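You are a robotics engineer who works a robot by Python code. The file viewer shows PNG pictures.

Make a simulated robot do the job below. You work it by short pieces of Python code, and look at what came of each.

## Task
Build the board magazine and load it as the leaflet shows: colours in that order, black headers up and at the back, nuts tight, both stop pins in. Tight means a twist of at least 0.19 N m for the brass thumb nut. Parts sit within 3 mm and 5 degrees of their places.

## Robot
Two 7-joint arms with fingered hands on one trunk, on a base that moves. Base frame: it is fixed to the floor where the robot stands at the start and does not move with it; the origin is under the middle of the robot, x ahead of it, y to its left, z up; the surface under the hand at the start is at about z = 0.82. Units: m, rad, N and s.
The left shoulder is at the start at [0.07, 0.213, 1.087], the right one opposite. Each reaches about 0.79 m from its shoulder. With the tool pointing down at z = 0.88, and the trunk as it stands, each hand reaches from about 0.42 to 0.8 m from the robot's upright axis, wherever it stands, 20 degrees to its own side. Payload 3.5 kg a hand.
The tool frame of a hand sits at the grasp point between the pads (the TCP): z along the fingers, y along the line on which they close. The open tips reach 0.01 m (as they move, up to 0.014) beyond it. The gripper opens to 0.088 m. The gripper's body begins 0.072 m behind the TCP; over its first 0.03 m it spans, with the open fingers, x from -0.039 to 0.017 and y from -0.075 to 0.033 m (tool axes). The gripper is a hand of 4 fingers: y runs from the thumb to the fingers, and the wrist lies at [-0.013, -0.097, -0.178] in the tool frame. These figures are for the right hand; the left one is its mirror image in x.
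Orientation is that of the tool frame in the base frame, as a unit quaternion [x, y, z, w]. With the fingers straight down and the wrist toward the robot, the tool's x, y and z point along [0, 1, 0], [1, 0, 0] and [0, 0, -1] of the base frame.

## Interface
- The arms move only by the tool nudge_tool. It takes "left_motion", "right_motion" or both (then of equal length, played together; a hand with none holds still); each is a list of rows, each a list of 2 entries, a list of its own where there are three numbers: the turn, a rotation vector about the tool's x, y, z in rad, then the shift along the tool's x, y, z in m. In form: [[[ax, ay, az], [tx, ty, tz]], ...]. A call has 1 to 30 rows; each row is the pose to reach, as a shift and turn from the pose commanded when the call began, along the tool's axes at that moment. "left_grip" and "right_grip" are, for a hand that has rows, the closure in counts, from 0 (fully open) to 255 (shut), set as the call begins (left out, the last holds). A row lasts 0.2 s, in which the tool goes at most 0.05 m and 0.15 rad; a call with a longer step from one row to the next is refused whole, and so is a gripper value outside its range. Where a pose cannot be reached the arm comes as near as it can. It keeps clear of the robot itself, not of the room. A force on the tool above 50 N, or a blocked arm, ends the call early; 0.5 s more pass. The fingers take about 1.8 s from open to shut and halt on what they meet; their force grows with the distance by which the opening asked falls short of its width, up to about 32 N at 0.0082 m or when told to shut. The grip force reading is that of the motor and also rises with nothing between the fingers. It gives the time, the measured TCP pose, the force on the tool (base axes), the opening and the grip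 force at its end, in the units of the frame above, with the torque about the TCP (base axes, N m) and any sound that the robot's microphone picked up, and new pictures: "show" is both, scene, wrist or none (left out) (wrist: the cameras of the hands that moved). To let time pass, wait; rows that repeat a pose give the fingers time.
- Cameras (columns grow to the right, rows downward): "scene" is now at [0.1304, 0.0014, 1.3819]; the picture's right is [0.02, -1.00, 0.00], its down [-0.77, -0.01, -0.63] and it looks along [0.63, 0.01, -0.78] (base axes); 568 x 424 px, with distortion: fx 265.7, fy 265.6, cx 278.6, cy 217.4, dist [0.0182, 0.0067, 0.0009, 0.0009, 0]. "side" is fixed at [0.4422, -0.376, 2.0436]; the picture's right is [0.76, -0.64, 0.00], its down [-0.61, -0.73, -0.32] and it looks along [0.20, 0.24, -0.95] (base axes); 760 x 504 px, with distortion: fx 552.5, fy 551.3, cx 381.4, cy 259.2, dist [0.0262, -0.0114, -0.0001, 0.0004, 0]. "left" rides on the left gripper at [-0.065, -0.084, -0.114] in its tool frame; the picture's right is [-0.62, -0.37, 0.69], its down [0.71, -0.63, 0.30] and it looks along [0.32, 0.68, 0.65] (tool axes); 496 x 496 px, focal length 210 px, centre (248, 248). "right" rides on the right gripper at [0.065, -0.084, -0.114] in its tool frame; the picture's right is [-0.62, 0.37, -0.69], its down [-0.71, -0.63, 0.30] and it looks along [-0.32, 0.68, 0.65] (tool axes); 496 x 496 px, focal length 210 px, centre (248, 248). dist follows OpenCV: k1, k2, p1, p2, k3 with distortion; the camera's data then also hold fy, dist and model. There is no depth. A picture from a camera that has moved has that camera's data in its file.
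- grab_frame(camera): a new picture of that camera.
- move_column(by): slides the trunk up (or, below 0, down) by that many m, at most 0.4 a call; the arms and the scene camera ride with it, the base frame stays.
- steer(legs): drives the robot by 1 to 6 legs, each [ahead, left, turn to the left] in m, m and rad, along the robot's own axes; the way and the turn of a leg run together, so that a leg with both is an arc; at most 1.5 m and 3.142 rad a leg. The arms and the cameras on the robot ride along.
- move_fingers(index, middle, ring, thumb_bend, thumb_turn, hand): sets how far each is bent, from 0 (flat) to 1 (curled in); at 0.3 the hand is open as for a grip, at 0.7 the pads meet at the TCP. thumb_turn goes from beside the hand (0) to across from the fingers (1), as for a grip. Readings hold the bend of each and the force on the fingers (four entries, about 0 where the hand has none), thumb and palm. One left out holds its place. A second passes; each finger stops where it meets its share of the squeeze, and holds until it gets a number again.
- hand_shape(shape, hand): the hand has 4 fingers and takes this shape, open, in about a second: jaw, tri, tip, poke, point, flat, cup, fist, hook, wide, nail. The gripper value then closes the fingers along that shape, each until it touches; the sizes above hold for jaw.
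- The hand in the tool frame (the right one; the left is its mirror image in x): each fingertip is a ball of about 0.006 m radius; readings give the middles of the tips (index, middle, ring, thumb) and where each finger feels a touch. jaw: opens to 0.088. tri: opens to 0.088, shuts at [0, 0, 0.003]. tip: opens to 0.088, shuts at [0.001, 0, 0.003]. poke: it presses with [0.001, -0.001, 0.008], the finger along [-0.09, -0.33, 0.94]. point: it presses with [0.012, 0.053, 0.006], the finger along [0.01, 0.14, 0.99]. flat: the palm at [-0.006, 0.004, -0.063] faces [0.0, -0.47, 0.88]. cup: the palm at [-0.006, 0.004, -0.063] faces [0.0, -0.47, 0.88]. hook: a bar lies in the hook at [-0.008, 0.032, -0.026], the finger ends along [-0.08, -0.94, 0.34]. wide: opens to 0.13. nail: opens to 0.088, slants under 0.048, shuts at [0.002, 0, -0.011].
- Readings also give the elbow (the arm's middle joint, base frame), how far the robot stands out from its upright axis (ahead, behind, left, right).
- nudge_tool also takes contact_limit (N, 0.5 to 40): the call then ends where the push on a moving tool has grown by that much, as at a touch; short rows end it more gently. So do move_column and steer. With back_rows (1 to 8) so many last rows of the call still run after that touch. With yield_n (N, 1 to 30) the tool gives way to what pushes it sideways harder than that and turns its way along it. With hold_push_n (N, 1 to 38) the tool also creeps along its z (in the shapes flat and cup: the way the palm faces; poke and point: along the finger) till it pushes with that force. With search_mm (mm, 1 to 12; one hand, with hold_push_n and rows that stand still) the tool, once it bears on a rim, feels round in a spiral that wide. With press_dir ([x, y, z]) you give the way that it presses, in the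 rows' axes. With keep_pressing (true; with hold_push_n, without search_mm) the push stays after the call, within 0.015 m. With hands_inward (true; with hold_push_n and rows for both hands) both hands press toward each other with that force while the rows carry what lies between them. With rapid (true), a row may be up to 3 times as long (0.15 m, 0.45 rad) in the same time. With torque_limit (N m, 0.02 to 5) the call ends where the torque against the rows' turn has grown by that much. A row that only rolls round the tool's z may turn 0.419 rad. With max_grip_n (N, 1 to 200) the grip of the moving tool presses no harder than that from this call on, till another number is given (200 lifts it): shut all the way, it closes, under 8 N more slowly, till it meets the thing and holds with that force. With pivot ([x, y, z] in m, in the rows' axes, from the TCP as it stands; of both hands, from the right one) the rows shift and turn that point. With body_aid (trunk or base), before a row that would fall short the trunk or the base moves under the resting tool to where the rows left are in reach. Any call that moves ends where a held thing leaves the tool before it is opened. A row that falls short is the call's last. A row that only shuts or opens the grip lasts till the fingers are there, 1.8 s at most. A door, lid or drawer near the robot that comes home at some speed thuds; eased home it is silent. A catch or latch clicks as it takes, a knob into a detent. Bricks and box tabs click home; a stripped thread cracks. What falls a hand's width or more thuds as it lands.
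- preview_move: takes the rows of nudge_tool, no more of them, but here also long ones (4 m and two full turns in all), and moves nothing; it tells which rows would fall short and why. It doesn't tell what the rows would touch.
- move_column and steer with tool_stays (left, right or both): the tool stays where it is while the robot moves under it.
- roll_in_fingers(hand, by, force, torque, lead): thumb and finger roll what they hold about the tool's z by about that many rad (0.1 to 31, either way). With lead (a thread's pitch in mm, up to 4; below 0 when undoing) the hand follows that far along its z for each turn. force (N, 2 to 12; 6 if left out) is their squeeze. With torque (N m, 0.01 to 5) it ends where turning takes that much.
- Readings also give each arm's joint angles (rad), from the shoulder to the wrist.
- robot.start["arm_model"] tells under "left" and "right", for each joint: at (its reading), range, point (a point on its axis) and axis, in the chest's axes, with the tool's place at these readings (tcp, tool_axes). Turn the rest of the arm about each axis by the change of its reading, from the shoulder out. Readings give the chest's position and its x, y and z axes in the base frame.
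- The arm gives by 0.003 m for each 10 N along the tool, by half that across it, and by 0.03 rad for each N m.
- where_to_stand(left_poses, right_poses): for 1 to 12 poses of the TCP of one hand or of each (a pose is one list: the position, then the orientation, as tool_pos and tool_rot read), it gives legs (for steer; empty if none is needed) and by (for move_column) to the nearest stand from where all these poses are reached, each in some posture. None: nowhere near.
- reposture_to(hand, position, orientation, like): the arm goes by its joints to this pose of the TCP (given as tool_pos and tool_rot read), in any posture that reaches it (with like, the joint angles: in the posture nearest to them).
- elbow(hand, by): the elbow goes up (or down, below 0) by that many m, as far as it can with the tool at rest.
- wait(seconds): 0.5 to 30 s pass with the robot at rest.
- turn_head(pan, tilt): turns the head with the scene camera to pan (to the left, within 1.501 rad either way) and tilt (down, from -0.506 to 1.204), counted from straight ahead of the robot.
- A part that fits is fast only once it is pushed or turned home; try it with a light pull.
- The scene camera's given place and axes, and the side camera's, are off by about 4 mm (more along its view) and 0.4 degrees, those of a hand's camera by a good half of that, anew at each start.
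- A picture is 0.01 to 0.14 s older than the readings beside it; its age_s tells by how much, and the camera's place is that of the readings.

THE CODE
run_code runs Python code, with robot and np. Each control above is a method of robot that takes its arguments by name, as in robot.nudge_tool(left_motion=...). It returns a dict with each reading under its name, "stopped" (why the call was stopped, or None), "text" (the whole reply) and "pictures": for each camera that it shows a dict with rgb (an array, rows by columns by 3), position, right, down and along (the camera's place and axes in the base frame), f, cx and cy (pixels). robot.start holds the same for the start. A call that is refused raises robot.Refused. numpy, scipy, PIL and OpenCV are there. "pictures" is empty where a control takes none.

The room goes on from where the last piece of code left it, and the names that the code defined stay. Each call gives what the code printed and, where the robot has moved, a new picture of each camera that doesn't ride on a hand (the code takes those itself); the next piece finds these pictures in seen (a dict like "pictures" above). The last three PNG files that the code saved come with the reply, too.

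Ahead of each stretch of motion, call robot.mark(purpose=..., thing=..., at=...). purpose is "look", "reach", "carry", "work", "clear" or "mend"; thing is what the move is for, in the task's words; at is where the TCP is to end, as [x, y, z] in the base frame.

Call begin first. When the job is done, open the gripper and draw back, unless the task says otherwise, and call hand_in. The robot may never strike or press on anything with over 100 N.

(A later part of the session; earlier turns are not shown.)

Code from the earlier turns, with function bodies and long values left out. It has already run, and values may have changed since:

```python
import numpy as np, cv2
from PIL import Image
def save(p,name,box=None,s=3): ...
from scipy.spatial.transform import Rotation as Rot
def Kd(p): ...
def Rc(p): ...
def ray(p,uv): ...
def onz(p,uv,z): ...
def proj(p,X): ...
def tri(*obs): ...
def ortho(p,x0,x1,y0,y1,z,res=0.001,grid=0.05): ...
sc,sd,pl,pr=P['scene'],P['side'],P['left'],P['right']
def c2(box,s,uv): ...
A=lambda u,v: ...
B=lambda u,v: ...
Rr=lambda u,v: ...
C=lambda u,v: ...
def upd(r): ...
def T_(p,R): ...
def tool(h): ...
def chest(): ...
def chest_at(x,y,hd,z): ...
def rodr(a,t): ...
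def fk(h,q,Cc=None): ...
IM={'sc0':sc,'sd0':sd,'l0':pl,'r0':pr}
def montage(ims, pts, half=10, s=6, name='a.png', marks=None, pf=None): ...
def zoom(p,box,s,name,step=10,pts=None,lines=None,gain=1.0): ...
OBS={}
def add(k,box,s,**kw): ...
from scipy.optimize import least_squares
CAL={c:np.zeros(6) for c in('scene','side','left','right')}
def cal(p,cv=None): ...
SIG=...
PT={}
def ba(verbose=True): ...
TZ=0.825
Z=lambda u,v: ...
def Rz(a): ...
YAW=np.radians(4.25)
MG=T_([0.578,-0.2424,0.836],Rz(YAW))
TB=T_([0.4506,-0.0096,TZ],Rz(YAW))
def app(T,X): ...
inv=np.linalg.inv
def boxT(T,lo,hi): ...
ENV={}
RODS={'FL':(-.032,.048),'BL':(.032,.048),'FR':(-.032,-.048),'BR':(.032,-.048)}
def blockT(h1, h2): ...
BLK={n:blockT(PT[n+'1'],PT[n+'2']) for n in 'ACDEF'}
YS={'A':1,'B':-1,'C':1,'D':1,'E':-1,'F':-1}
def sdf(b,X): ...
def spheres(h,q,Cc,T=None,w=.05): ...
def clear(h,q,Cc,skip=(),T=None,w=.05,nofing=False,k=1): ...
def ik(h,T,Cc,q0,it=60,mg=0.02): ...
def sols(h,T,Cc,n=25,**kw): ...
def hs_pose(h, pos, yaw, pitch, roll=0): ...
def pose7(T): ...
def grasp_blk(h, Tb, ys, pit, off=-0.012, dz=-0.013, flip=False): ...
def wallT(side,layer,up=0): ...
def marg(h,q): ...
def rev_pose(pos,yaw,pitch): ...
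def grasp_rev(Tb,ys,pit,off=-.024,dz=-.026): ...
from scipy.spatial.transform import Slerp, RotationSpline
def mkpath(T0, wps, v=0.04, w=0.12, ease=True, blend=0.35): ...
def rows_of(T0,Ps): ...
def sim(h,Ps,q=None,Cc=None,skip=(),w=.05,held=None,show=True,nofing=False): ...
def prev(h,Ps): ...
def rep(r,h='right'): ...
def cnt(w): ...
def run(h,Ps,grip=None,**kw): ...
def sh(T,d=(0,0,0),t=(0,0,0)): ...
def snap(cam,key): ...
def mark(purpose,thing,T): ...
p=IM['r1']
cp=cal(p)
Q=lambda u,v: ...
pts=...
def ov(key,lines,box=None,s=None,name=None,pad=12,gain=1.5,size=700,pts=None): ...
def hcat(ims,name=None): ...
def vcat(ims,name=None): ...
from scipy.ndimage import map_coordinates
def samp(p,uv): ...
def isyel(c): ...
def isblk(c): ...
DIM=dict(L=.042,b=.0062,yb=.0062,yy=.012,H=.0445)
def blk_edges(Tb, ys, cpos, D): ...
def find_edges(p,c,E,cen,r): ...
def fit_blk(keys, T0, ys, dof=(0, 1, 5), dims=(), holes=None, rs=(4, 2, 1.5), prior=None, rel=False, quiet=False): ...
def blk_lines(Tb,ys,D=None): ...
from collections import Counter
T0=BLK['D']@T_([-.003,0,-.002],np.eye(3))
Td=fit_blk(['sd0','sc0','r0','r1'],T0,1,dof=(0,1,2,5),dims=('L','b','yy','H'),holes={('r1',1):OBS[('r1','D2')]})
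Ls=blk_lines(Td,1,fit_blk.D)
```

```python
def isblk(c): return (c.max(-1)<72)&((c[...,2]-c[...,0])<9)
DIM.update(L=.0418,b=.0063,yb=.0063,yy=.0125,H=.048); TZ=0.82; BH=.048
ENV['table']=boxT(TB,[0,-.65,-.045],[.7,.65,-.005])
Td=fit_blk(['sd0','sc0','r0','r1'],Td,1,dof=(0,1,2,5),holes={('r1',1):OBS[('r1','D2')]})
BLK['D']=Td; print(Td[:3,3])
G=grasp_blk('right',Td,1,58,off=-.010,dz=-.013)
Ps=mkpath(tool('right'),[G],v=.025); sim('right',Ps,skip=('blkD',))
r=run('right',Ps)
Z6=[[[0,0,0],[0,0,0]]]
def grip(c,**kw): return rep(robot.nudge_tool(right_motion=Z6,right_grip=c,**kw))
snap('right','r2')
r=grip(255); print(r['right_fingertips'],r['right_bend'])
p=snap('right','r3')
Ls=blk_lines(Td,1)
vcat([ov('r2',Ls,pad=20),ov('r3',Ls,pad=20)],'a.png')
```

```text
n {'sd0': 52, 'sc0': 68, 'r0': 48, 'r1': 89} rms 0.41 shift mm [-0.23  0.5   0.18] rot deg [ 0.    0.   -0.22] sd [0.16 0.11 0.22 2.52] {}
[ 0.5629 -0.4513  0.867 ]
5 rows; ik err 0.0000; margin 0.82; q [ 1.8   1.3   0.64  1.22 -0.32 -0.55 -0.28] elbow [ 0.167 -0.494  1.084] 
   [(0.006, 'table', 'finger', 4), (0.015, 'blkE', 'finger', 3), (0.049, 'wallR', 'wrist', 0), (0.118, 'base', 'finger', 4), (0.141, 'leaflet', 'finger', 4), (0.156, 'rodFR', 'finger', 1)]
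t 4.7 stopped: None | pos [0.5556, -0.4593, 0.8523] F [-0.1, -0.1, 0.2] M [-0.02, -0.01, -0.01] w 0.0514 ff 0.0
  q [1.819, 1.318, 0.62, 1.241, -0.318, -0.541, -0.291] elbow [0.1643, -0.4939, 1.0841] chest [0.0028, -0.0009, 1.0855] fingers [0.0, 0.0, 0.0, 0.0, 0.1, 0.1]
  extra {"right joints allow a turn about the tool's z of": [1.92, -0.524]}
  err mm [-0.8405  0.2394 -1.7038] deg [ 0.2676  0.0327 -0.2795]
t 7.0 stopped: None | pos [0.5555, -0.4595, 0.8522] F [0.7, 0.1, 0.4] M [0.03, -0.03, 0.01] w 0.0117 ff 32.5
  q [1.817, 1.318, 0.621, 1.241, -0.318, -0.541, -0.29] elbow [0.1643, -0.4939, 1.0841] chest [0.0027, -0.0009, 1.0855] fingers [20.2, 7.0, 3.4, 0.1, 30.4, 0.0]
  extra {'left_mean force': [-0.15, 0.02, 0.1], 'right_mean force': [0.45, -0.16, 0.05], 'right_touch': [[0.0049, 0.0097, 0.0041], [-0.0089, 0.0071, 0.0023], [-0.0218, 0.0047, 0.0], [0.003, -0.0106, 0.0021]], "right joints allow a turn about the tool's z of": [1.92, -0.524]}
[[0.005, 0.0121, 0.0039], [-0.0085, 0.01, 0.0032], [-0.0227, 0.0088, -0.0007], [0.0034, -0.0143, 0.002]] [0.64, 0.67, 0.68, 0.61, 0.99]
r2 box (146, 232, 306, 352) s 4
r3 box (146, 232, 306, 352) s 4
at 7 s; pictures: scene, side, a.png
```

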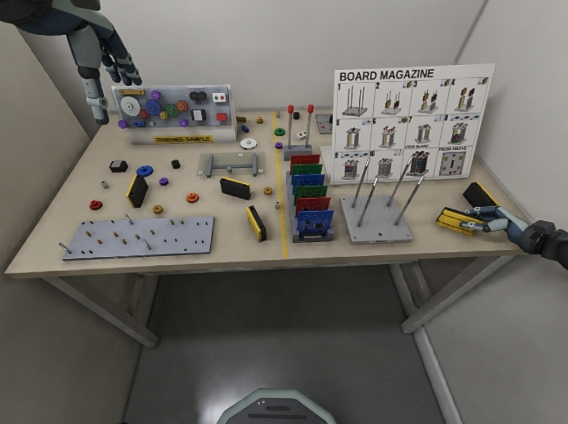

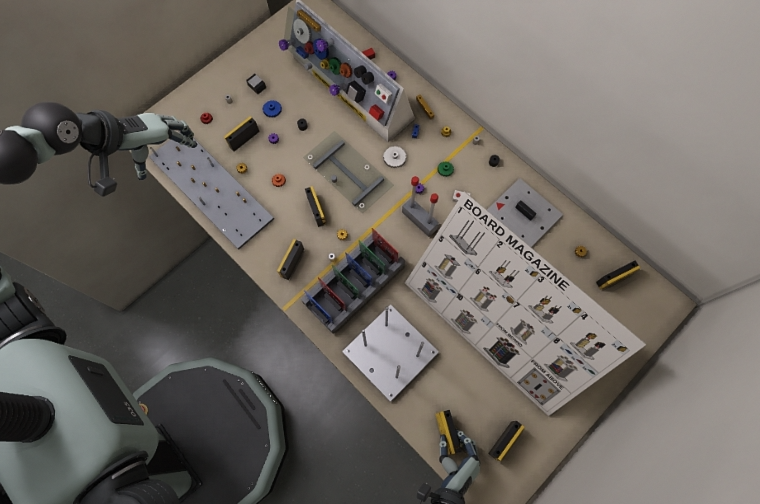

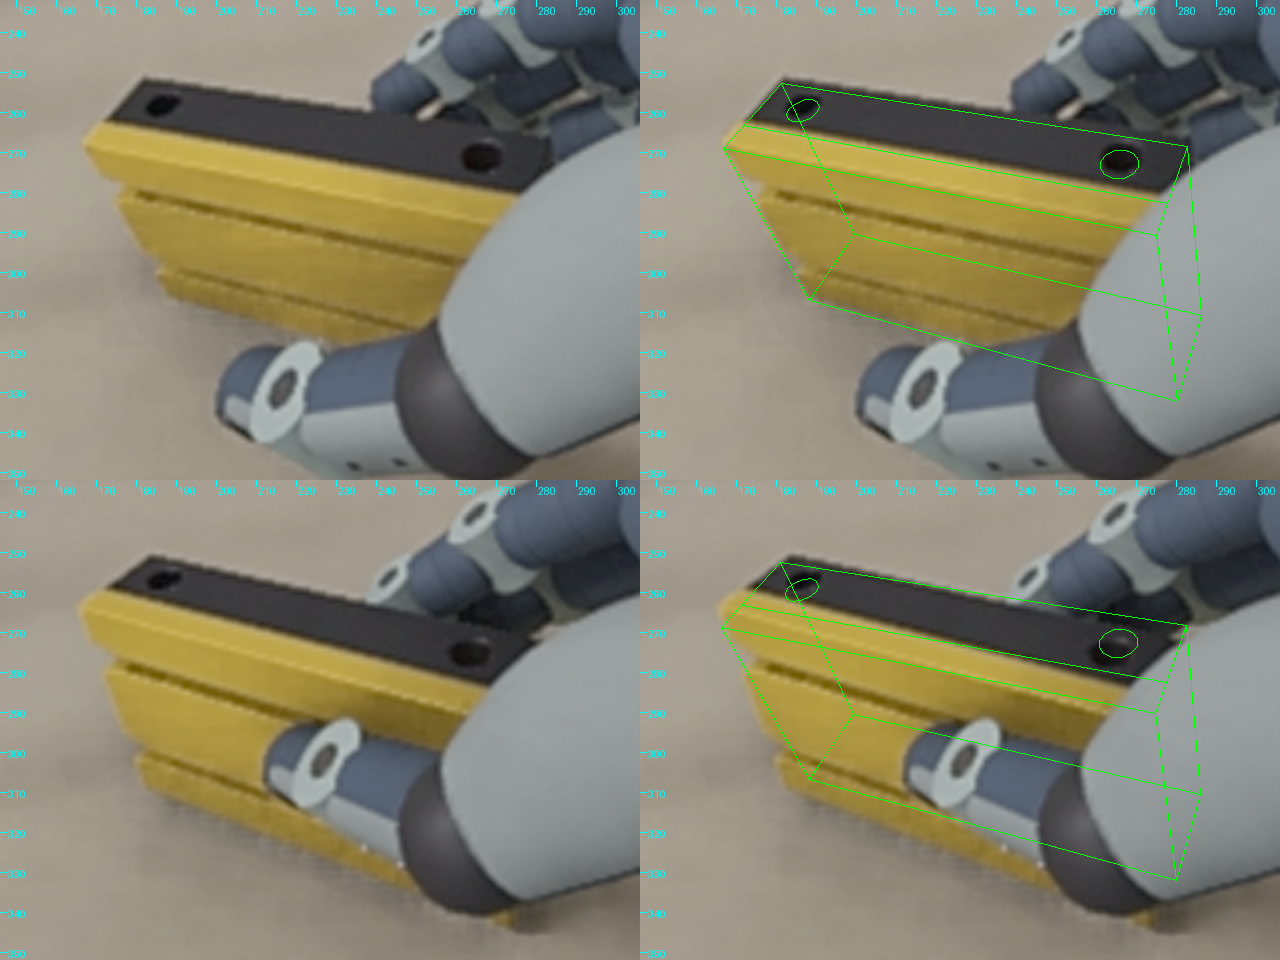

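```python
def blob(key,uv,r=6,dark=True,frac=.5):
    p=IM[key]; u0,v0=uv
    for it in range(3):
        g=np.arange(-r,r+.01,.25); U,V=np.meshgrid(u0+g,v0+g); I=samp(p,np.stack([U,V],-1)).mean(-1); I=-I if dark else I
        rr=np.hypot(U-u0,V-v0); bg=np.median(I[(rr>r*.8)&(rr<=r)]); pk=np.percentile(I[rr<r*.6],90)
        from scipy.ndimage import label
        m=(I>bg+frac*(pk-bg))&(rr<=r); lb,n=label(m)
        if n==0: break
        k=max(range(1,n+1),key=lambda k:((lb==k)&(rr<r*.5)).sum()); m=lb==k
        u0,v0=U[m].mean(),V[m].mean()
    return np.array([u0,v0])
h2={('r2',1):blob('r2',(186.5,258),6.5,frac=.4),('r2',-1):blob('r2',(266.5,271),7,frac=.4)}; print(h2)
Td=fit_blk(['sd0','sc0','r1','r2'],Td,1,dof=(0,1,2,5),dims=('L','b','yb','yy','H'),holes={('r1',1):OBS[('r1','D2')],**h2})
print(np.linalg.norm(onz(cal(IM['r2']),h2[('r2',1)],Td[2,3])-onz(cal(IM['r2']),h2[('r2',-1)],Td[2,3])))
snap('side','sd3');snap('scene','sc3')
h3={('r3',1):blob('r3',(187,257),6.5,frac=.4),('r3',-1):blob('r3',(263.5,275),7,frac=.4)}; print(h3)
T3=fit_blk(['r3','sd3','sc3'],Td@T_([0,0,0],Rot.from_rotvec([.17,0,-.03]).as_matrix()),1,dof=range(6),holes=h3,rs=(5,4,2,1.5))
E=inv(Td)@T3; print(E[:3,3],np.degrees(Rot.from_matrix(E[:3,:3]).as_rotvec()))
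Ls=blk_lines(T3,1)
vcat([ov('r3',Ls,pad=12),ov('sd3',Ls,pad=8,size=500),ov('sc3',Ls,pad=8,size=600)],'a.png')
```

```text
{('r2', 1): array([186.4121, 258.353 ]), ('r2', -1): array([266.1289, 271.5308])}
n {'sd0': 49, 'sc0': 68, 'r1': 89, 'r2': 138} rms 0.46 shift mm [-1.06  0.71  2.31] rot deg [0.   0.   0.16] sd [0.19 0.18 0.19 1.4  0.18 0.1  0.1  0.17 0.34] {'L': np.float64(41.22), 'b': np.float64(6.59), 'yb': np.float64(6.39), 'yy': np.float64(12.49), 'H': np.float64(47.62)}
0.06347857242959587
{('r3', 1): array([186.6281, 257.0117]), ('r3', -1): array([263.0035, 275.5218])}
n {'r3': 147, 'sd3': 40, 'sc3': 52} rms 0.45 shift mm [0.54 1.57 0.07] rot deg [-1.47  0.04 -3.73] sd [0.19 0.25 0.25 2.71 3.4  2.97] {}
[0.0006 0.0015 0.0003] [ 8.2735  0.3775 -5.4367]
r3 box (153, 238, 295, 356) s 4
sd3 box (427, 401, 469, 462) s 8
sc3 box (427, 197, 491, 243) s 9
at 7 s; pictures: a.png
```

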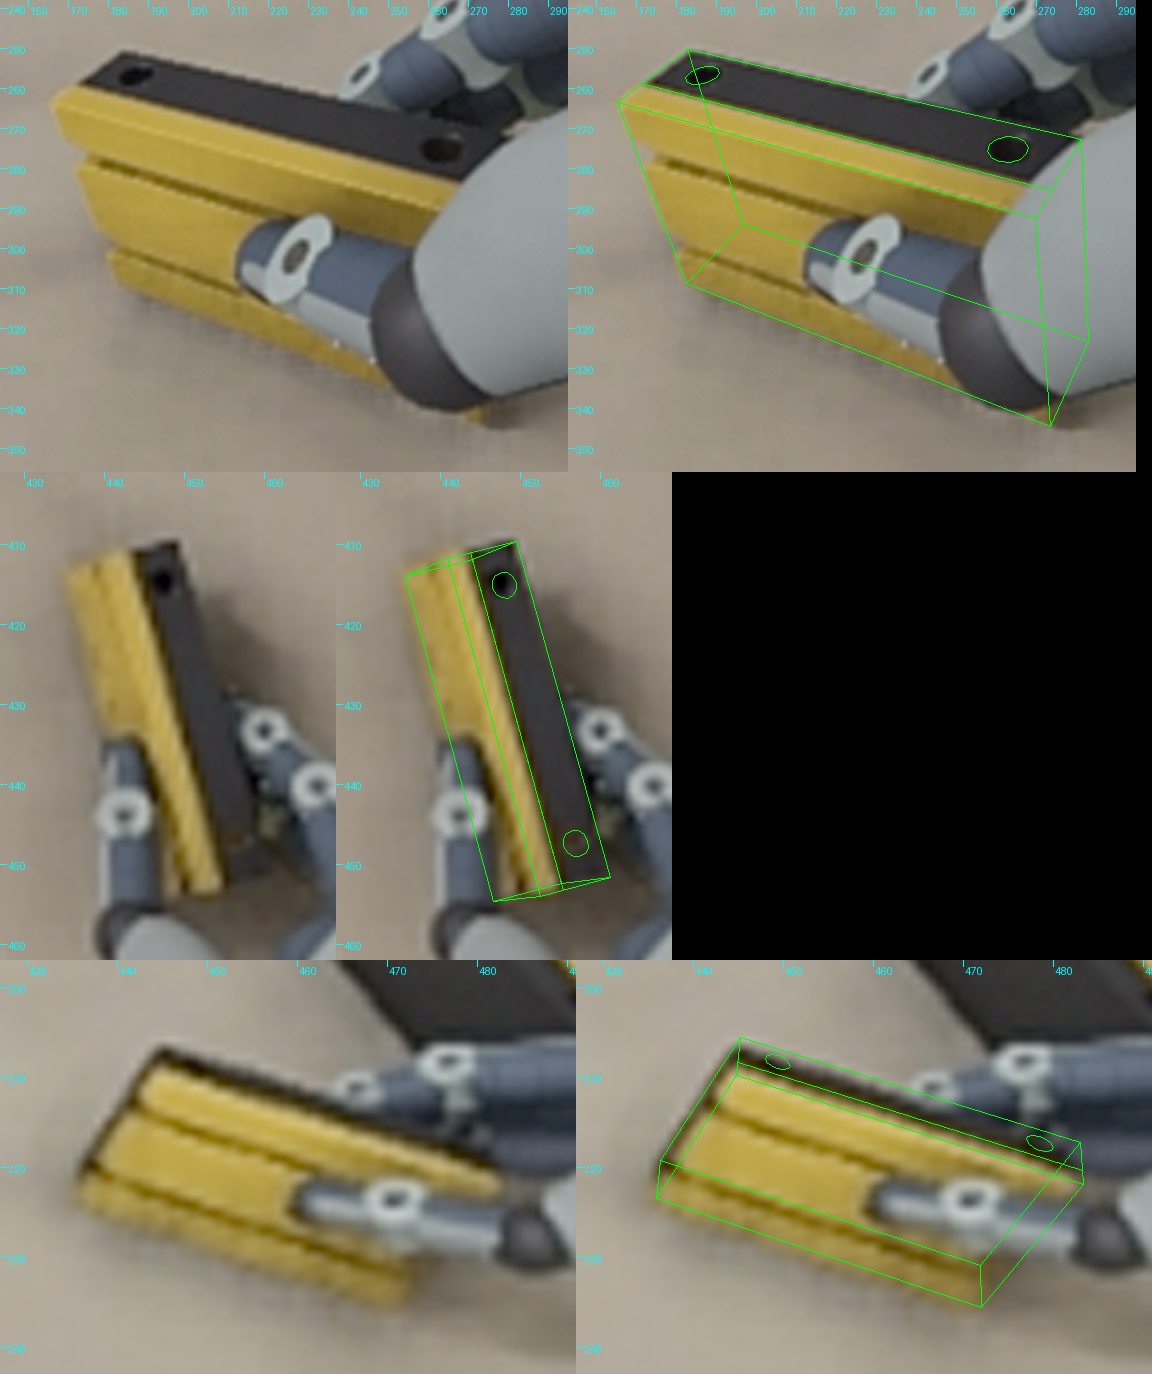

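```python
DIM.update(L=.0415,b=.0064,yb=.0064,yy=.0125,H=.048)
def setMG():
    global MG,YAW
    f={n:PT['f'+n] for n in RODS}; c=np.mean(list(f.values()),0)
    a=np.array([RODS[n] for n in RODS]); b=np.array([f[n][:2]-c[:2] for n in RODS])
    th=np.arctan2((a[:,0]*b[:,1]-a[:,1]*b[:,0]).sum(),(a*b).sum()); MG=T_(c,Rz(th)); print('MG',c,np.degrees(th))
    ENV['base']=boxT(MG,[-.078,-.076,-.016],[.074,.076,0])
    for n,(a,b) in RODS.items(): ENV['rod'+n]=boxT(MG,[a-.003,b-.003,0],[a+.003,b+.003,.165])
setMG()
def wallT(side,layer,up=0): return MG@T_([0,.048 if side=='L' else -.048,BH*layer+up],np.eye(3))
def blk_pts(Th,ys):
    return app(Th,[[x,y*ys,z] for x in np.linspace(-.042,.042,5) for y in(-.0065,.0125) for z in(0,-.024,-.048)])
INH=inv(tool('right'))@T3
del ENV['blkD']
H=wallT('R',1,.187)@inv(INH); T0=tool('right')
midp=T_([.535,-.385,1.055],Slerp([0,1],Rot.from_matrix([T0[:3,:3],H[:3,:3]]))(.7).as_matrix())
Ps=mkpath(T0,[sh(T0,(0,0,.07)),midp,H]); q=sim('right',Ps,w=.016,held=blk_pts(INH,1)); prev('right',Ps)
q=sim('right',mkpath(H,[sh(H,(0,0,-.187))],v=.02),q=q,w=.016)
q=sim('right',[sh(H,(0,0,-.187))],q=q,w=.04)
```

```text
MG [ 0.5768 -0.2432  0.8363] 4.403375272398894
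12 rows; ik err 0.0002; margin 0.01; q [2.45 0.47 0.73 2.07 1.46 0.61 1.61] elbow [ 0.259 -0.332  1.281] 
   [(0.018, 'table*', 'held', 0), (0.022, 'rodBR*', 'held', 10), (0.022, 'rodFR*', 'held', 10), (0.022, 'table', 'finger', 0), (0.025, 'blkE', 'finger', 0), (0.032, 'rodFR', 'finger', 11)]
every row is in reach
11 rows; ik err 0.0001; margin 0.00; q [1.94 0.23 0.5  1.92 1.46 0.9  2.09] elbow [ 0.35  -0.269  1.166] 
   [(0.004, 'rodFR', 'finger', 3), (0.005, 'base', 'finger', 10), (0.021, 'table', 'finger', 10), (0.028, 'rodBR', 'finger', 3), (0.033, 'rodFL', 'cam', 8), (0.083, 'rodBL', 'finger', 2)]
1 rows; ik err 0.0001; margin 0.01; q [1.94 0.23 0.5  1.92 1.46 0.9  2.09] elbow [ 0.35  -0.269  1.166] 
   [(0.007, 'base', 'finger', 0), (0.016, 'rodFR', 'finger', 0), (0.023, 'table', 'finger', 0), (0.033, 'rodBR', 'finger', 0), (0.033, 'rodFL', 'cam', 0)]
at 7 s; pictures: scene, side
```

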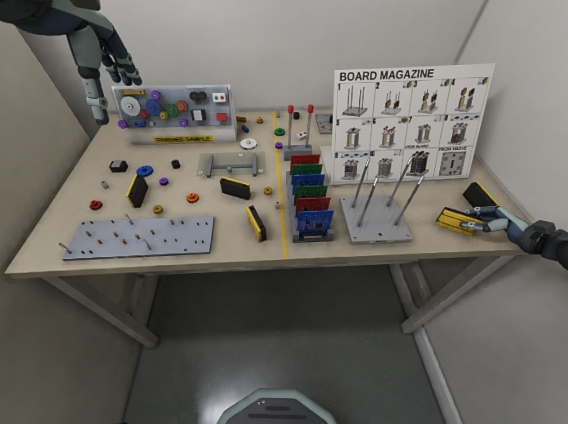

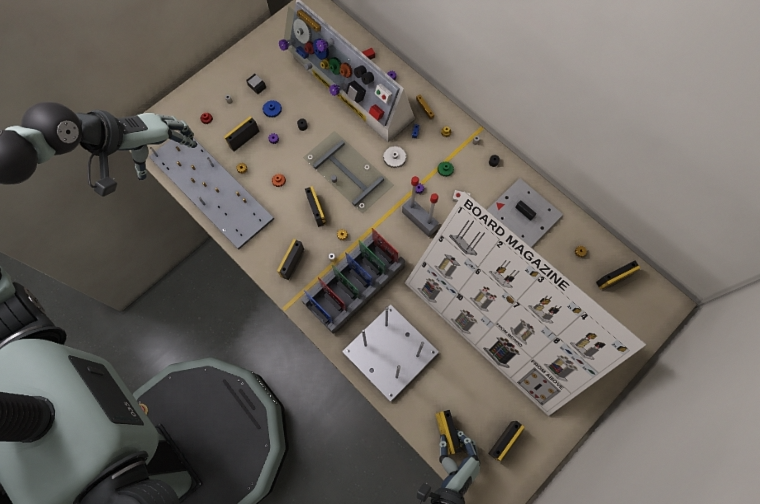

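```python
mark('carry','guide block',wallT('R',1)@inv(INH))
r=run('right',Ps); print(r['right_fingertips'])
snap('right','r4');snap('side','sd4');snap('scene','sc4')
def autoholes(k,Tw,rr=None):
    o={}
    for sx in(1,-1):
        c=cal(IM[k]); X=app(Tw,[.032*sx,0,0]); rpx=.0032*c['f']/np.linalg.norm(X-c['position'])
        o[(k,sx)]=blob(k,proj(c,X)[0],rpx*1.45,frac=.4)
    return o
Tw=tool('right')@INH
Tw=fit_blk(['r4','sd4','sc4'],Tw,1,dof=range(6),rs=(4,2))
T4=fit_blk(['r4','sd4','sc4'],Tw,1,dof=range(6),holes=autoholes('r4',Tw),rs=(2,1.5))
def rel(T,W): E=inv(W)@T; print('pos mm',(E[:3,3]*1000).round(2),'rot deg',np.degrees(Rot.from_matrix(E[:3,:3]).as_rotvec()).round(2))
rel(T4,wallT('R',1))
def rod_lines(top=.165,r=.003):
    o=[]
    for a,b in RODS.values():
        o.append(app(MG,[[a,b,0],[a,b,top]])); o.append(app(MG,[[a+r*np.cos(t),b+r*np.sin(t),top] for t in np.linspace(0,2*np.pi,13)]))
    return o
Ls=blk_lines(T4,1)+rod_lines()
vcat([ov('r4',Ls,box=(130,230,310,450)),ov('sc4',Ls,box=(350,125,450,235))],'a.png')
zoom(IM['r4'],(0,0,496,496),2,'b.png',50)
```

```text
t 10.0 stopped: None | pos [0.57, -0.293, 1.0521] F [0.8, 0.3, -0.5] M [0.01, 0.03, -0.03] w 0.0108 ff 31.7
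  q [2.463, 0.469, 0.709, 2.103, 1.454, 0.625, 1.639] elbow [0.2574, -0.3292, 1.2845] chest [0.0025, -0.0009, 1.0866] fingers [17.8, 8.4, 5.2, 0.0, 31.6, 0.0]
  extra {'right_touch': [[0.0057, 0.0086, 0.0028], [-0.009, 0.0076, 0.0025], [-0.0227, 0.0061, 0.0001], [0.0008, -0.0132, 0.0016]], "right joints allow a turn about the tool's z of": [2.793, -0.698]}
  err mm [-0.8978  0.5666 -1.6815] deg [-0.1426 -0.4306  0.7904]
[[0.005, 0.0121, 0.0039], [-0.0092, 0.0102, 0.0028], [-0.0227, 0.0088, -0.0007], [0.0009, -0.0148, 0.001]]
n {'r4': 147, 'sd4': 60, 'sc4': 12} rms 0.3 shift mm [-1.19  0.54 -1.64] rot deg [-2.06  1.64  1.49] sd [0.28 0.12 0.13 2.19 4.68 3.92] {}
n {'r4': 144, 'sd4': 59, 'sc4': 12} rms 0.26 shift mm [ 0.02 -0.04 -0.1 ] rot deg [ 0.01  0.02 -0.06] sd [0.11 0.12 0.13 2.15 2.71 2.28] {}
pos mm [ -2.17   1.29 183.64] rot deg [-2.25  1.22  2.21]
r4 box (130, 230, 310, 450) s 3
sc4 box (350, 125, 450, 235) s 6
at 10 s; pictures: scene, side, a.png, b.png
```

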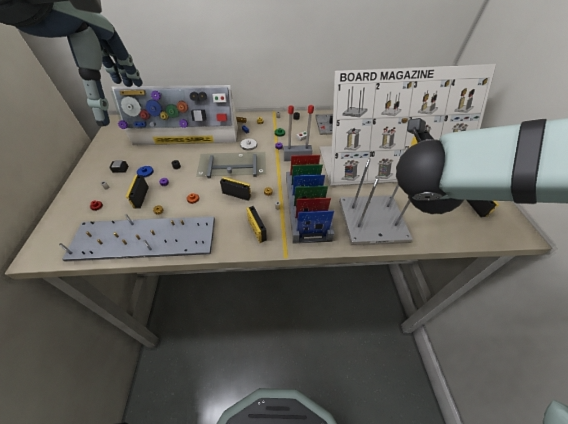

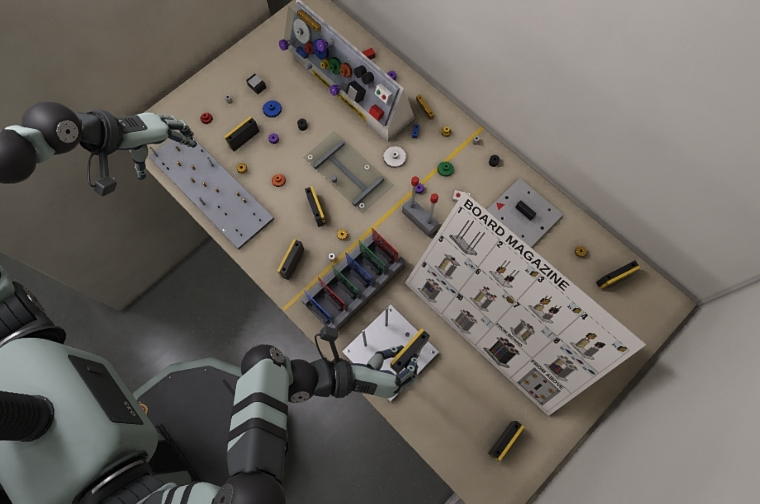

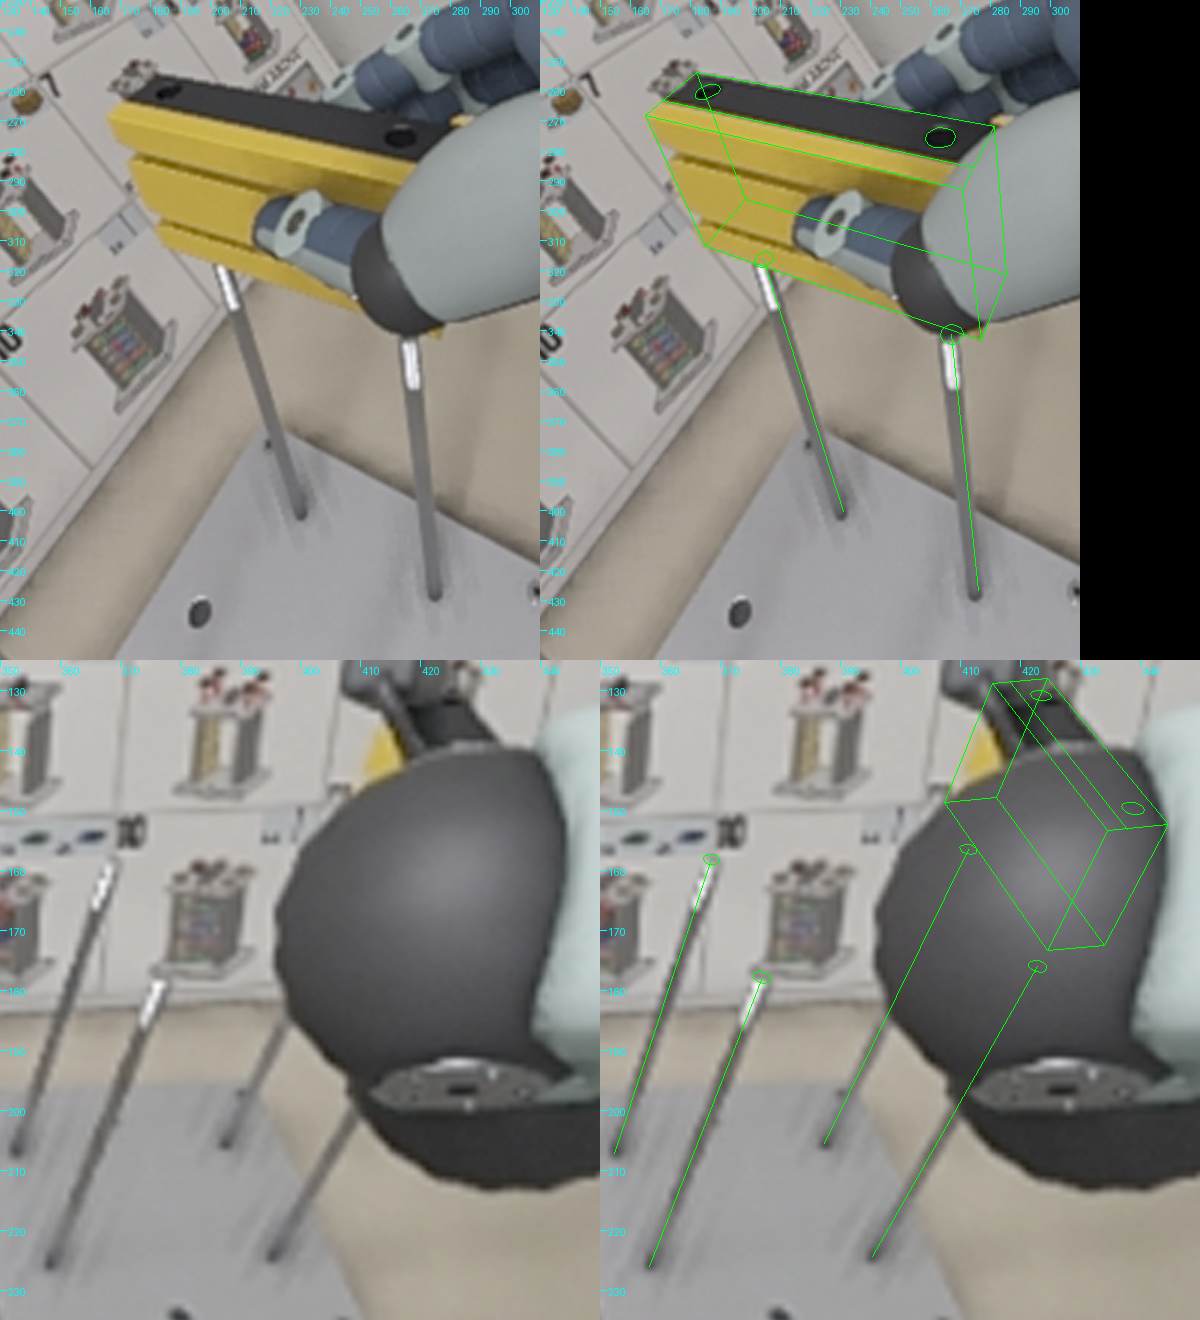

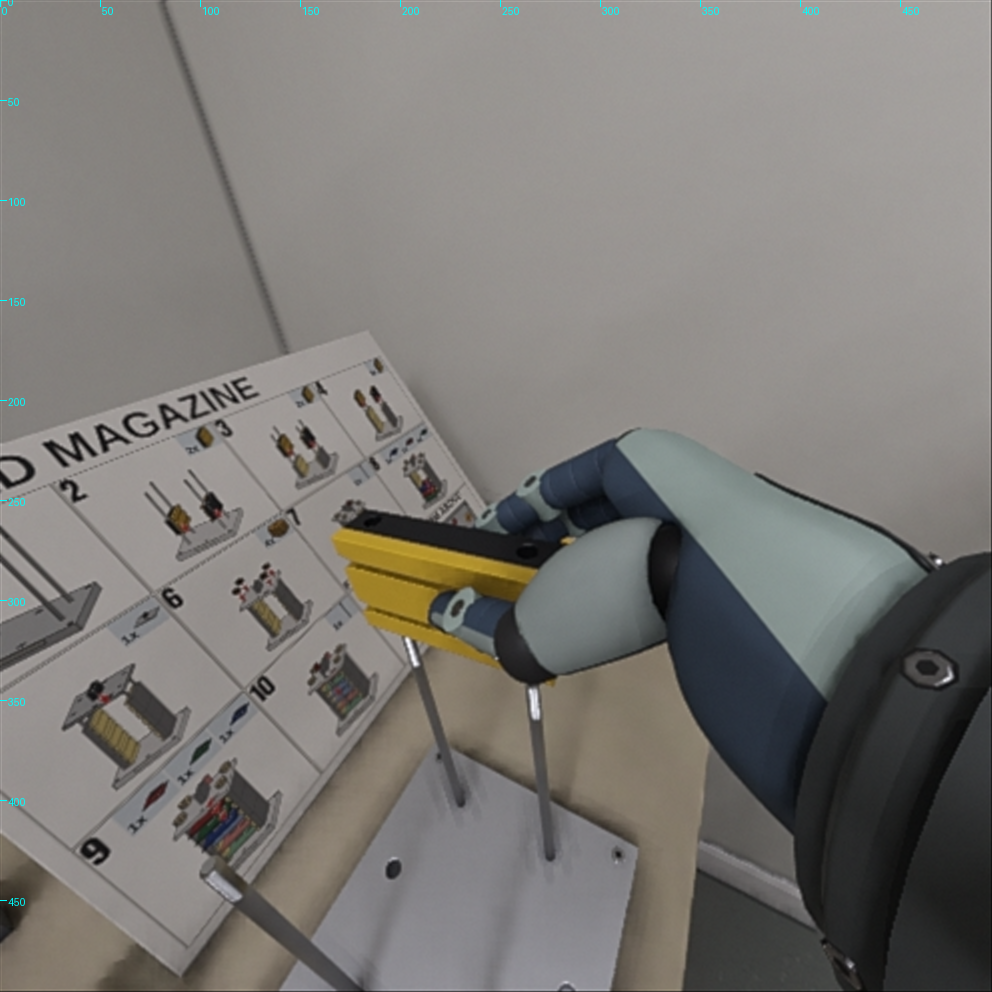

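```python
c=cal(IM['r4'])
zoom(IM['r4'],(180,310,330,496),7,'a.png',pts=proj(c,[PT[n] for n in['sBR','sFR','hF','hB','fBR','fFR','fBL']]),gain=1.3)
zoom(IM['r4'],(85,415,145,475),12,'b.png',pts=proj(c,app(MG,[[.032,.048,z] for z in(.155,.16,.165,.17)])))
Ls=blk_lines(T4,1)+rod_lines()
ov('sd4',Ls,box=(340,290,450,405),name='c.png')
```

```text
sd4 box (340, 290, 450, 405) s 6
at 10 s; pictures: a.png, b.png, c.png
```

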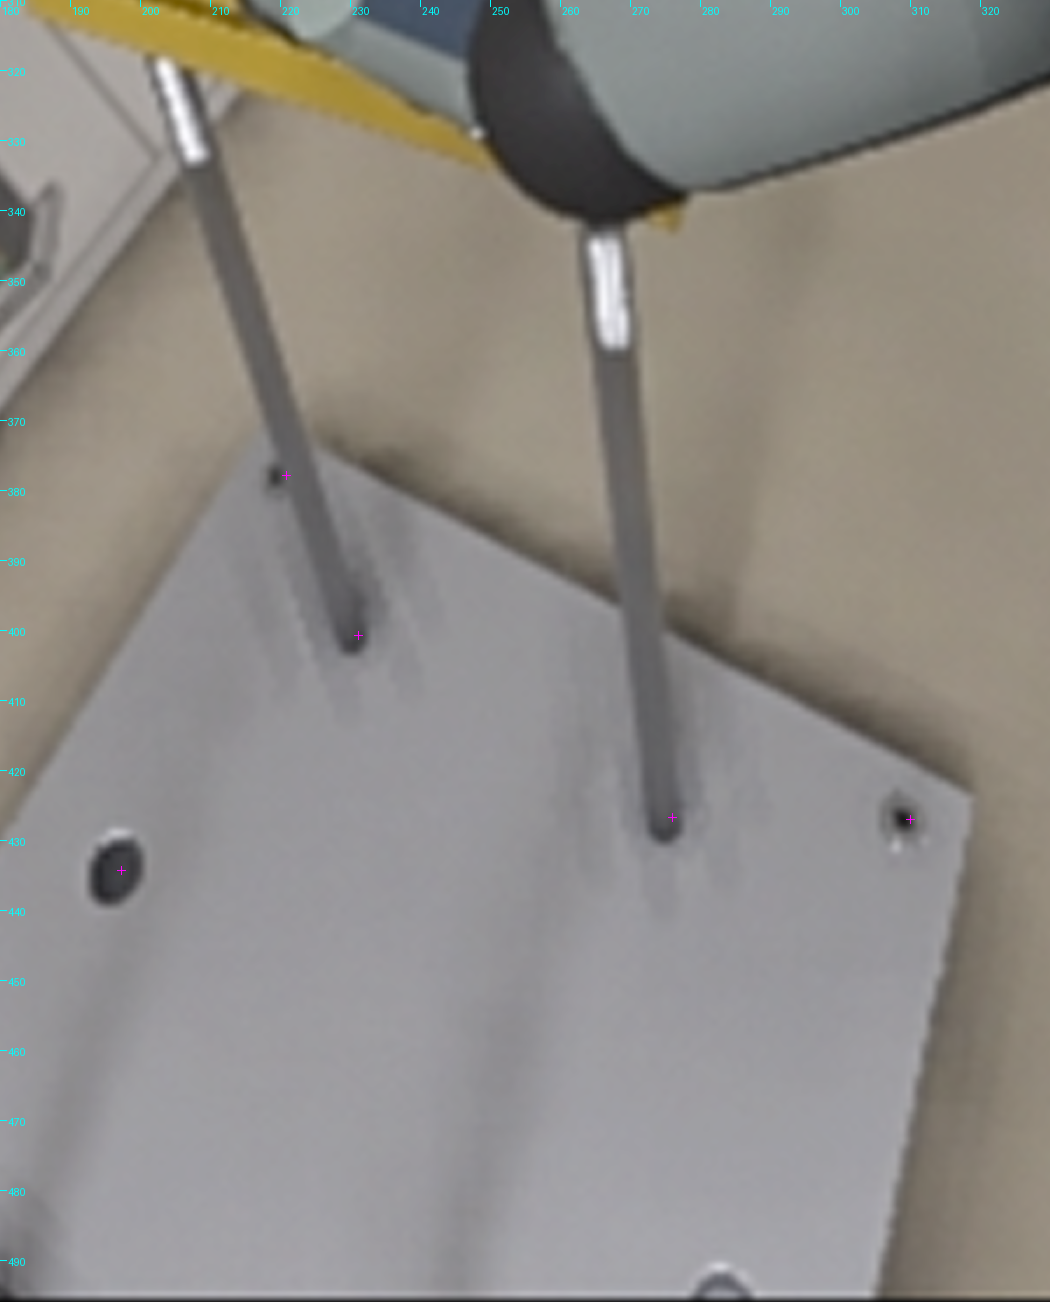

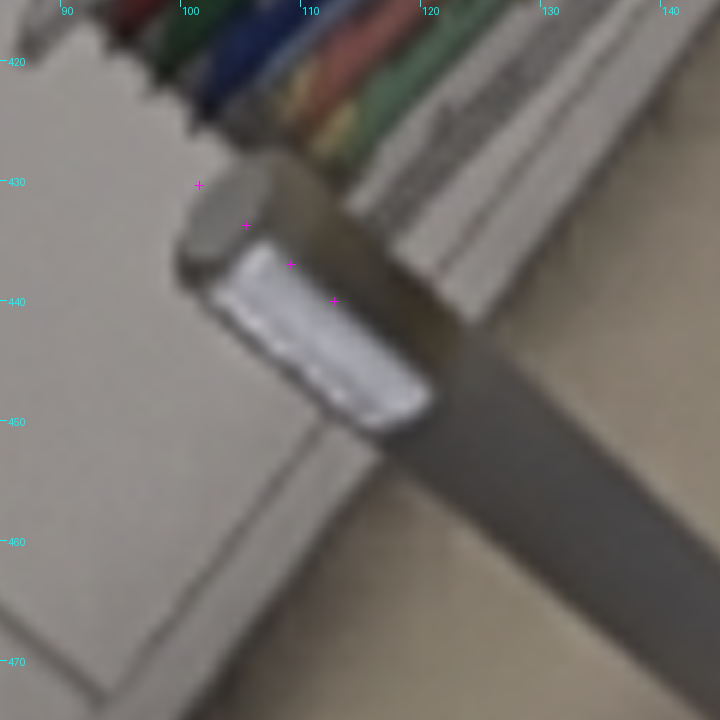

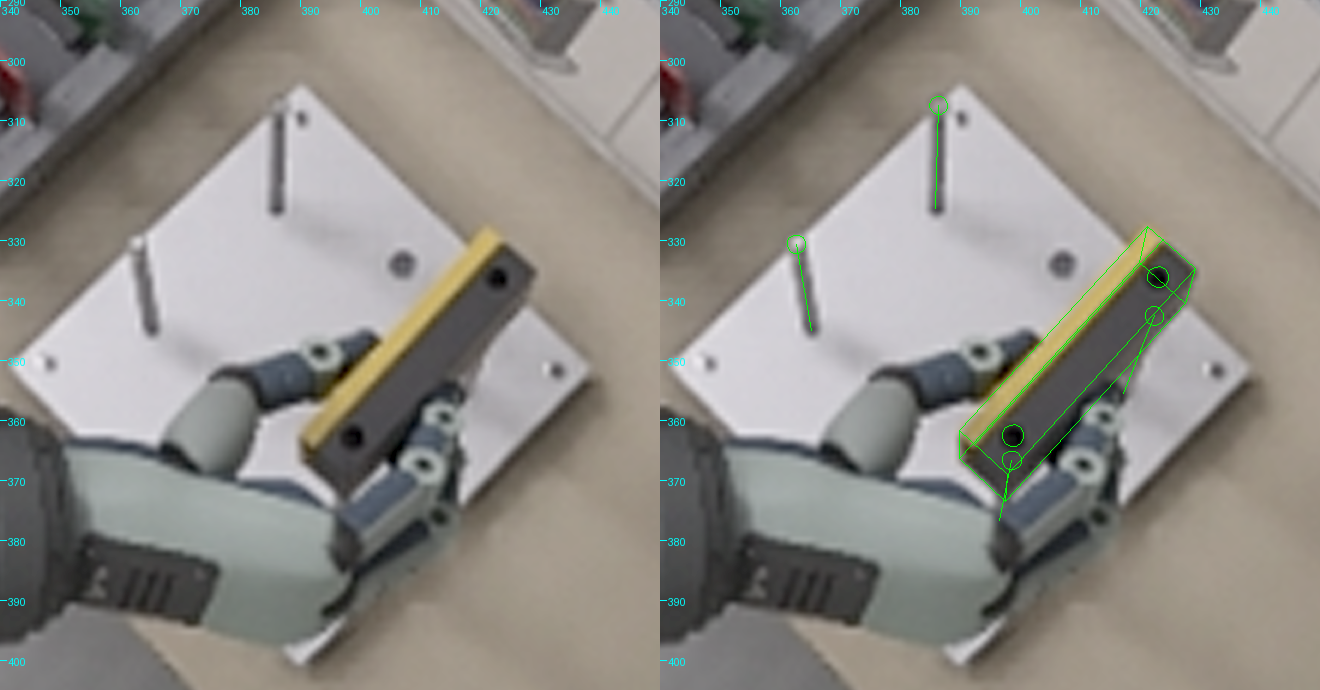

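```python
add('r4',(180,310),7,sBR=(275,477),sFR=(903,819),hB=(116,871),fBR=(351,640),fFR=(664,827))
OBS[('r4','tBL')]=(85+226/12,415+212/12)
OBS[('sd0','tBL')]=(340+278/6,290+106/6); OBS[('sd0','tFL')]=(340+136/6,290+243/6)
RODM={}
def rod_meas(k,rods,z0=.015,z1=.14):
    p=IM[k]; c=cal(p)
    for n in rods:
        a,b=RODS[n]; out=[]
        for z in np.linspace(z0,z1,14):
            X=app(MG,[a,b,z]); u,u2=proj(c,[X,X+[0,0,.002]])
            if not(8<u[0]<p['rgb'].shape[1]-9 and 8<u[1]<p['rgb'].shape[0]-9): continue
            d=(u2-u)/np.linalg.norm(u2-u); nn=np.array([-d[1],d[0]])
            v=X-c['position']; s_=np.cross(v,[0,0,1.]); s_/=np.linalg.norm(s_); hw=abs((proj(c,X+s_*.0025)[0]-u)@nn)
            ss=np.arange(-hw-4,hw+4.01,.125); I=np.mean([samp(p,u+ss[:,None]*nn+d*j).mean(1) for j in(-1,0,1)],0)
            g=np.convolve(I,[1,1,1,1,0,-1,-1,-1,-1],'same'); g[:5]=0;g[-5:]=0
            def pk(gg,c0):
                gg=np.where(np.abs(ss-c0)<2.2,gg,0); i=gg.argmax(); w_=np.maximum(gg-.6*gg[i],0)*(np.abs(ss-ss[i])<1); return (w_@ss/max(w_.sum(),1e-9),gg[i])
            (e1,g1),(e2,g2)=pk(-g,-hw),pk(g,hw)
            if min(g1,g2)>25 and abs((e2-e1)-2*max(hw,1.1))<1.0: out.append((z,u+nn*(e1+e2)/2,nn,(e2-e1)/hw*2.5))
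        RODM[(k,n)]=out
        print(k,n,len(out),np.round([(o[1]-proj(c,app(MG,[a,b,o[0]]))[0])@o[2] for o in out],1),'dia',np.round(np.median([o[3] for o in out]),2) if out else None)
rod_meas('r4',['BR','FR']); rod_meas('r4',['BL'],.09,.145); rod_meas('r1',['BR','FR']); rod_meas('r0',RODS); rod_meas('sc0',RODS); rod_meas('sd1',RODS,.04,.13)
```

```text
r4 BR 11 [-1.1 -1.1 -1.1 -1.1 -1.2 -1.2 -1.1 -1.2 -1.1 -1.1 -1. ] dia 5.6
r4 FR 9 [-1.4 -1.2 -1.3 -1.5 -1.5 -1.3 -1.5 -1.5 -1.4] dia 5.63
r4 BL 0 [] dia None
r1 BR 9 [0.1 0.2 0.1 0.2 0.2 0.3 0.3 0.4 0.4] dia 5.71
r1 FR 3 [-0.  -0.  -0.1] dia 5.73
r0 FL 13 [ 0.1  0.  -0.2 -0.1 -0.1 -0.1 -0.1 -0.1 -0.1 -0.1 -0.  -0.1 -0.1] dia 5.43
r0 BL 13 [ 0.1  0.1  0.   0.  -0.   0.   0.  -0.   0.   0.1  0.   0.1  0.1] dia 5.33
r0 FR 10 [ 0.1 -0.1 -0.  -0.1  0.1 -0.  -0.  -0.2 -0.1  0.1] dia 5.59
r0 BR 13 [ 0.1  0.2 -0.  -0.   0.1 -0.  -0.1  0.1  0.   0.   0.1  0.1  0.1] dia 5.35
sc0 FL 14 [ 0.   0.   0.1  0.  -0.1  0.1  0.   0.   0.   0.   0.1  0.1  0.  -0.1] dia 5.57
sc0 BL 13 [ 0.   0.2  0.2  0.1  0.1  0.1 -0.  -0.1  0.   0.1  0.1  0.1  0.2] dia 5.92
sc0 FR 13 [ 0.1 -0.  -0.1 -0.  -0.1  0.  -0.   0.   0.1 -0.   0.1  0.1  0.1] dia 5.57
sc0 BR 12 [0.2 0.2 0.1 0.1 0.2 0.1 0.1 0.  0.2 0.1 0.2 0.2] dia 5.56
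sd1 FL 14 [ 0.1  0.1  0.  -0.  -0.1 -0.1 -0.   0.   0.1  0.1  0.1  0.1  0.   0. ] dia 5.72
sd1 BL 14 [0.  0.  0.  0.  0.  0.1 0.1 0.1 0.1 0.1 0.1 0.1 0.1 0.1] dia 4.79
sd1 FR 14 [-0.2 -0.2 -0.2 -0.2 -0.3 -0.3 -0.3 -0.3 -0.3 -0.3 -0.2 -0.2 -0.2 -0.2] dia 5.93
sd1 BR 14 [-0.3 -0.2 -0.2 -0.2 -0.2 -0.2 -0.2 -0.2 -0.2 -0.2 -0.2 -0.2 -0.2 -0.2] dia 5.45
at 10 s; pictures: none, as the robot has not moved
```

```python
IOFF={}
def cal(p,cv=None,io=None):
    cv=CAL[p['cam']] if cv is None else cv
    if io is None: io=p.get('io',np.zeros(6))
    cv=cv+io
    R=p.get('R0')
    if R is None: R=p['R0']=Rc(p)
    R2=Rot.from_rotvec(cv[3:]).as_matrix()@R
    o={k:p[k] for k in('f','fy','cx','cy','dist','cam') if k in p}; o['position']=np.array(p['position'])+R.T@cv[:3]; o['right'],o['down'],o['along']=R2
    return o
MGP=np.array([*MG[:3,3],np.arctan2(MG[1,0],MG[0,0]),.032,.048,.1665])
SGN={'FL':(-1,1),'BL':(1,1),'FR':(-1,-1),'BR':(1,-1)}
IOS=np.array([.0003]*3+[.0008]*3)
def ba(verbose=False):
    global MG,MGP,RODTOP
    cn=Counter(n for k,n in OBS); isrod=lambda n:len(n)==3 and n[1:] in SGN and n[0] in 'ft'
    names=[n for n in cn if cn[n]>1 and not isrod(n)]; cams=list(CAL)
    for n in names:
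        if n not in PT: PT[n]=tri(*[(cal(IM[k]),uv) for (k,m),uv in OBS.items() if m==n])[0]
    alln=names+[a+n for a in 'ft' for n in SGN]; ix={n:i for i,n in enumerate(alln)}
    ks=sorted({k for k,n in OBS}|{k for k,n in RODM}); hk=[k for k in ks if IM[k]['cam']!='side']
    grp={k:([ix[n] for (kk,n) in OBS if kk==k and n in ix],np.array([uv for (kk,n),uv in OBS.items() if kk==k and n in ix])) for k in ks}
    rg={k:[(SGN[n],)+o[:3] for (kk,n),L in RODM.items() if kk==k for o in L[::2]] for k in ks}
    x0=np.concatenate([CAL[c] for c in cams]+[MGP]+[IM[k].get('io',np.zeros(6)) for k in hk]+[PT[n] for n in names]); n0=31+6*len(hk)
    def res(x,det=False):
        m=x[24:31]; M=T_(m[:3],Rz(m[3])); X=np.vstack([x[n0:].reshape(-1,3),app(M,[[s[0]*m[4],s[1]*m[5],z] for z in(0,m[6]) for s in SGN.values()])]); o=[]
        for k in ks:
            ci=cams.index(IM[k]['cam']); io=x[31+6*hk.index(k):37+6*hk.index(k)] if k in hk else np.zeros(6); c=cal(IM[k],x[6*ci:6*ci+6],io); i,uv=grp[k]
            if len(i): o.append(((proj(c,X[i])-uv)/0.35).ravel())
            if rg[k]: o.append(np.sum((proj(c,app(M,[[g[0][0]*m[4],g[0][1]*m[5],g[1]] for g in rg[k]]))-[g[2] for g in rg[k]])*[g[3] for g in rg[k]],1)/.25)
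        o.append(x[:24]/np.concatenate([SIG[c] for c in cams])); o.append(x[31:n0]/np.tile(IOS,len(hk)))
        return X if det else np.concatenate(o)
    s=least_squares(res,x0,loss='soft_l1',f_scale=2,x_scale=0.002,max_nfev=12); x=s.x
    for i,c in enumerate(cams): CAL[c]=x[6*i:6*i+6]
    for i,k in enumerate(hk): IM[k]['io']=x[31+6*i:37+6*i]
    MGP=x[24:31]; MG=T_(MGP[:3],Rz(MGP[3])); RODTOP=MGP[6]
    for n,X in zip(alln,res(x,True)): PT[n]=X
    sdv=np.sqrt(np.diag(np.linalg.inv(s.jac.T@s.jac))); print('rms',np.sqrt(np.mean(s.fun**2)),'MGP',MGP,np.degrees(MGP[3]),'sd',sdv[24:31]*1000)
    for i,c in enumerate(cams): print(c,CAL[c]*1000,sdv[6*i:6*i+6]*1000)
    for k in hk: print('  io',k,(IM[k]['io']*1000).round(2))
    for (k,n),uv in OBS.items():
        if n in ix:
            e=proj(cal(IM[k]),PT[n])[0]-uv
            if np.linalg.norm(e)>1.0: print('big',k,n,e)
    for n,(a,b) in RODS.items(): ENV['rod'+n]=boxT(MG,[a-.003,b-.003,0],[a+.003,b+.003,RODTOP])
ba()
T4=fit_blk(['r4','sd4'],T4,1,dof=range(6),holes={**autoholes('r4',T4),**autoholes('sd4',T4)},rs=(2,1.5)); rel(T4,wallT('R',1))
print(app(inv(MG),app(T4,[[-.032,0,-.048],[.032,0,-.048]]))*1000)
T4b=fit_blk(['r4'],T4,1,dof=range(6),holes={**autoholes('r4',T4)},rs=(2,1.5)); rel(T4b,wallT('R',1))
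print(app(inv(MG),app(T4b,[[-.032,0,-.048],[.032,0,-.048]]))*1000)
```

```text
rms 0.5233028098313506 MGP [ 0.5777 -0.2442  0.8353  0.0751  0.032   0.0479  0.1643] 4.304681539403608 sd [0.6226 0.6351 0.7703 1.8466 0.0889 0.11   0.5591]
scene [ 2.1197  4.6281 -0.1906  4.765   0.1629  5.2872] [1.468  1.4642 1.7556 2.1348 1.8729 1.7749]
side [ 0.0006  2.4086 -2.7279  0.4243  1.5396 -3.8419] [1.8061 2.1368 2.4768 1.7193 1.5618 1.6002]
left [ 0.5299 -2.1748 -0.4443  3.3171 -0.7693  0.4747] [1.4562 1.4245 1.3593 2.2509 2.1951 1.7892]
right [ 0.9599 -0.0565  2.0305  0.0403  0.3659  2.0967] [0.5673 0.6164 1.2406 1.2624 1.6076 1.3929]
  io l0 [ 0.01 -0.04 -0.    0.12 -0.03  0.02]
  io r0 [-0.    0.02 -0.21  0.77  0.02 -0.19]
  io r1 [-0.03 -0.11  0.15 -0.21 -0.13 -0.13]
  io r4 [ 0.05  0.09  0.06 -0.51  0.12  0.41]
  io sc0 [ 0.01  0.02 -0.    0.06  0.    0.06]
n {'r4': 142, 'sd4': 56} rms 0.34 shift mm [-0.04 -1.52 -1.42] rot deg [-0.02 -0.34  0.36] sd [0.11 0.12 0.13 2.22 2.58 2.25] {}
pos mm [ -3.01   0.74 183.21] rot deg [-2.26  0.89  2.67]
[[-35.6671 -50.6544 183.7774]
 [ 28.2557 -47.6908 182.7283]]
n {'r4': 144} rms 0.23 shift mm [ 0.23 -0.44 -0.45] rot deg [ 0.24 -0.22  0.17] sd [0.23 0.32 0.32 3.06 3.94 3.58] {}
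pos mm [ -2.77   0.29 182.78] rot deg [-2.01  0.68  2.84]
[[-35.2521 -50.995  183.2158]
 [ 28.6645 -47.8325 182.4015]]
at 10 s; pictures: none, as the robot has not moved
```

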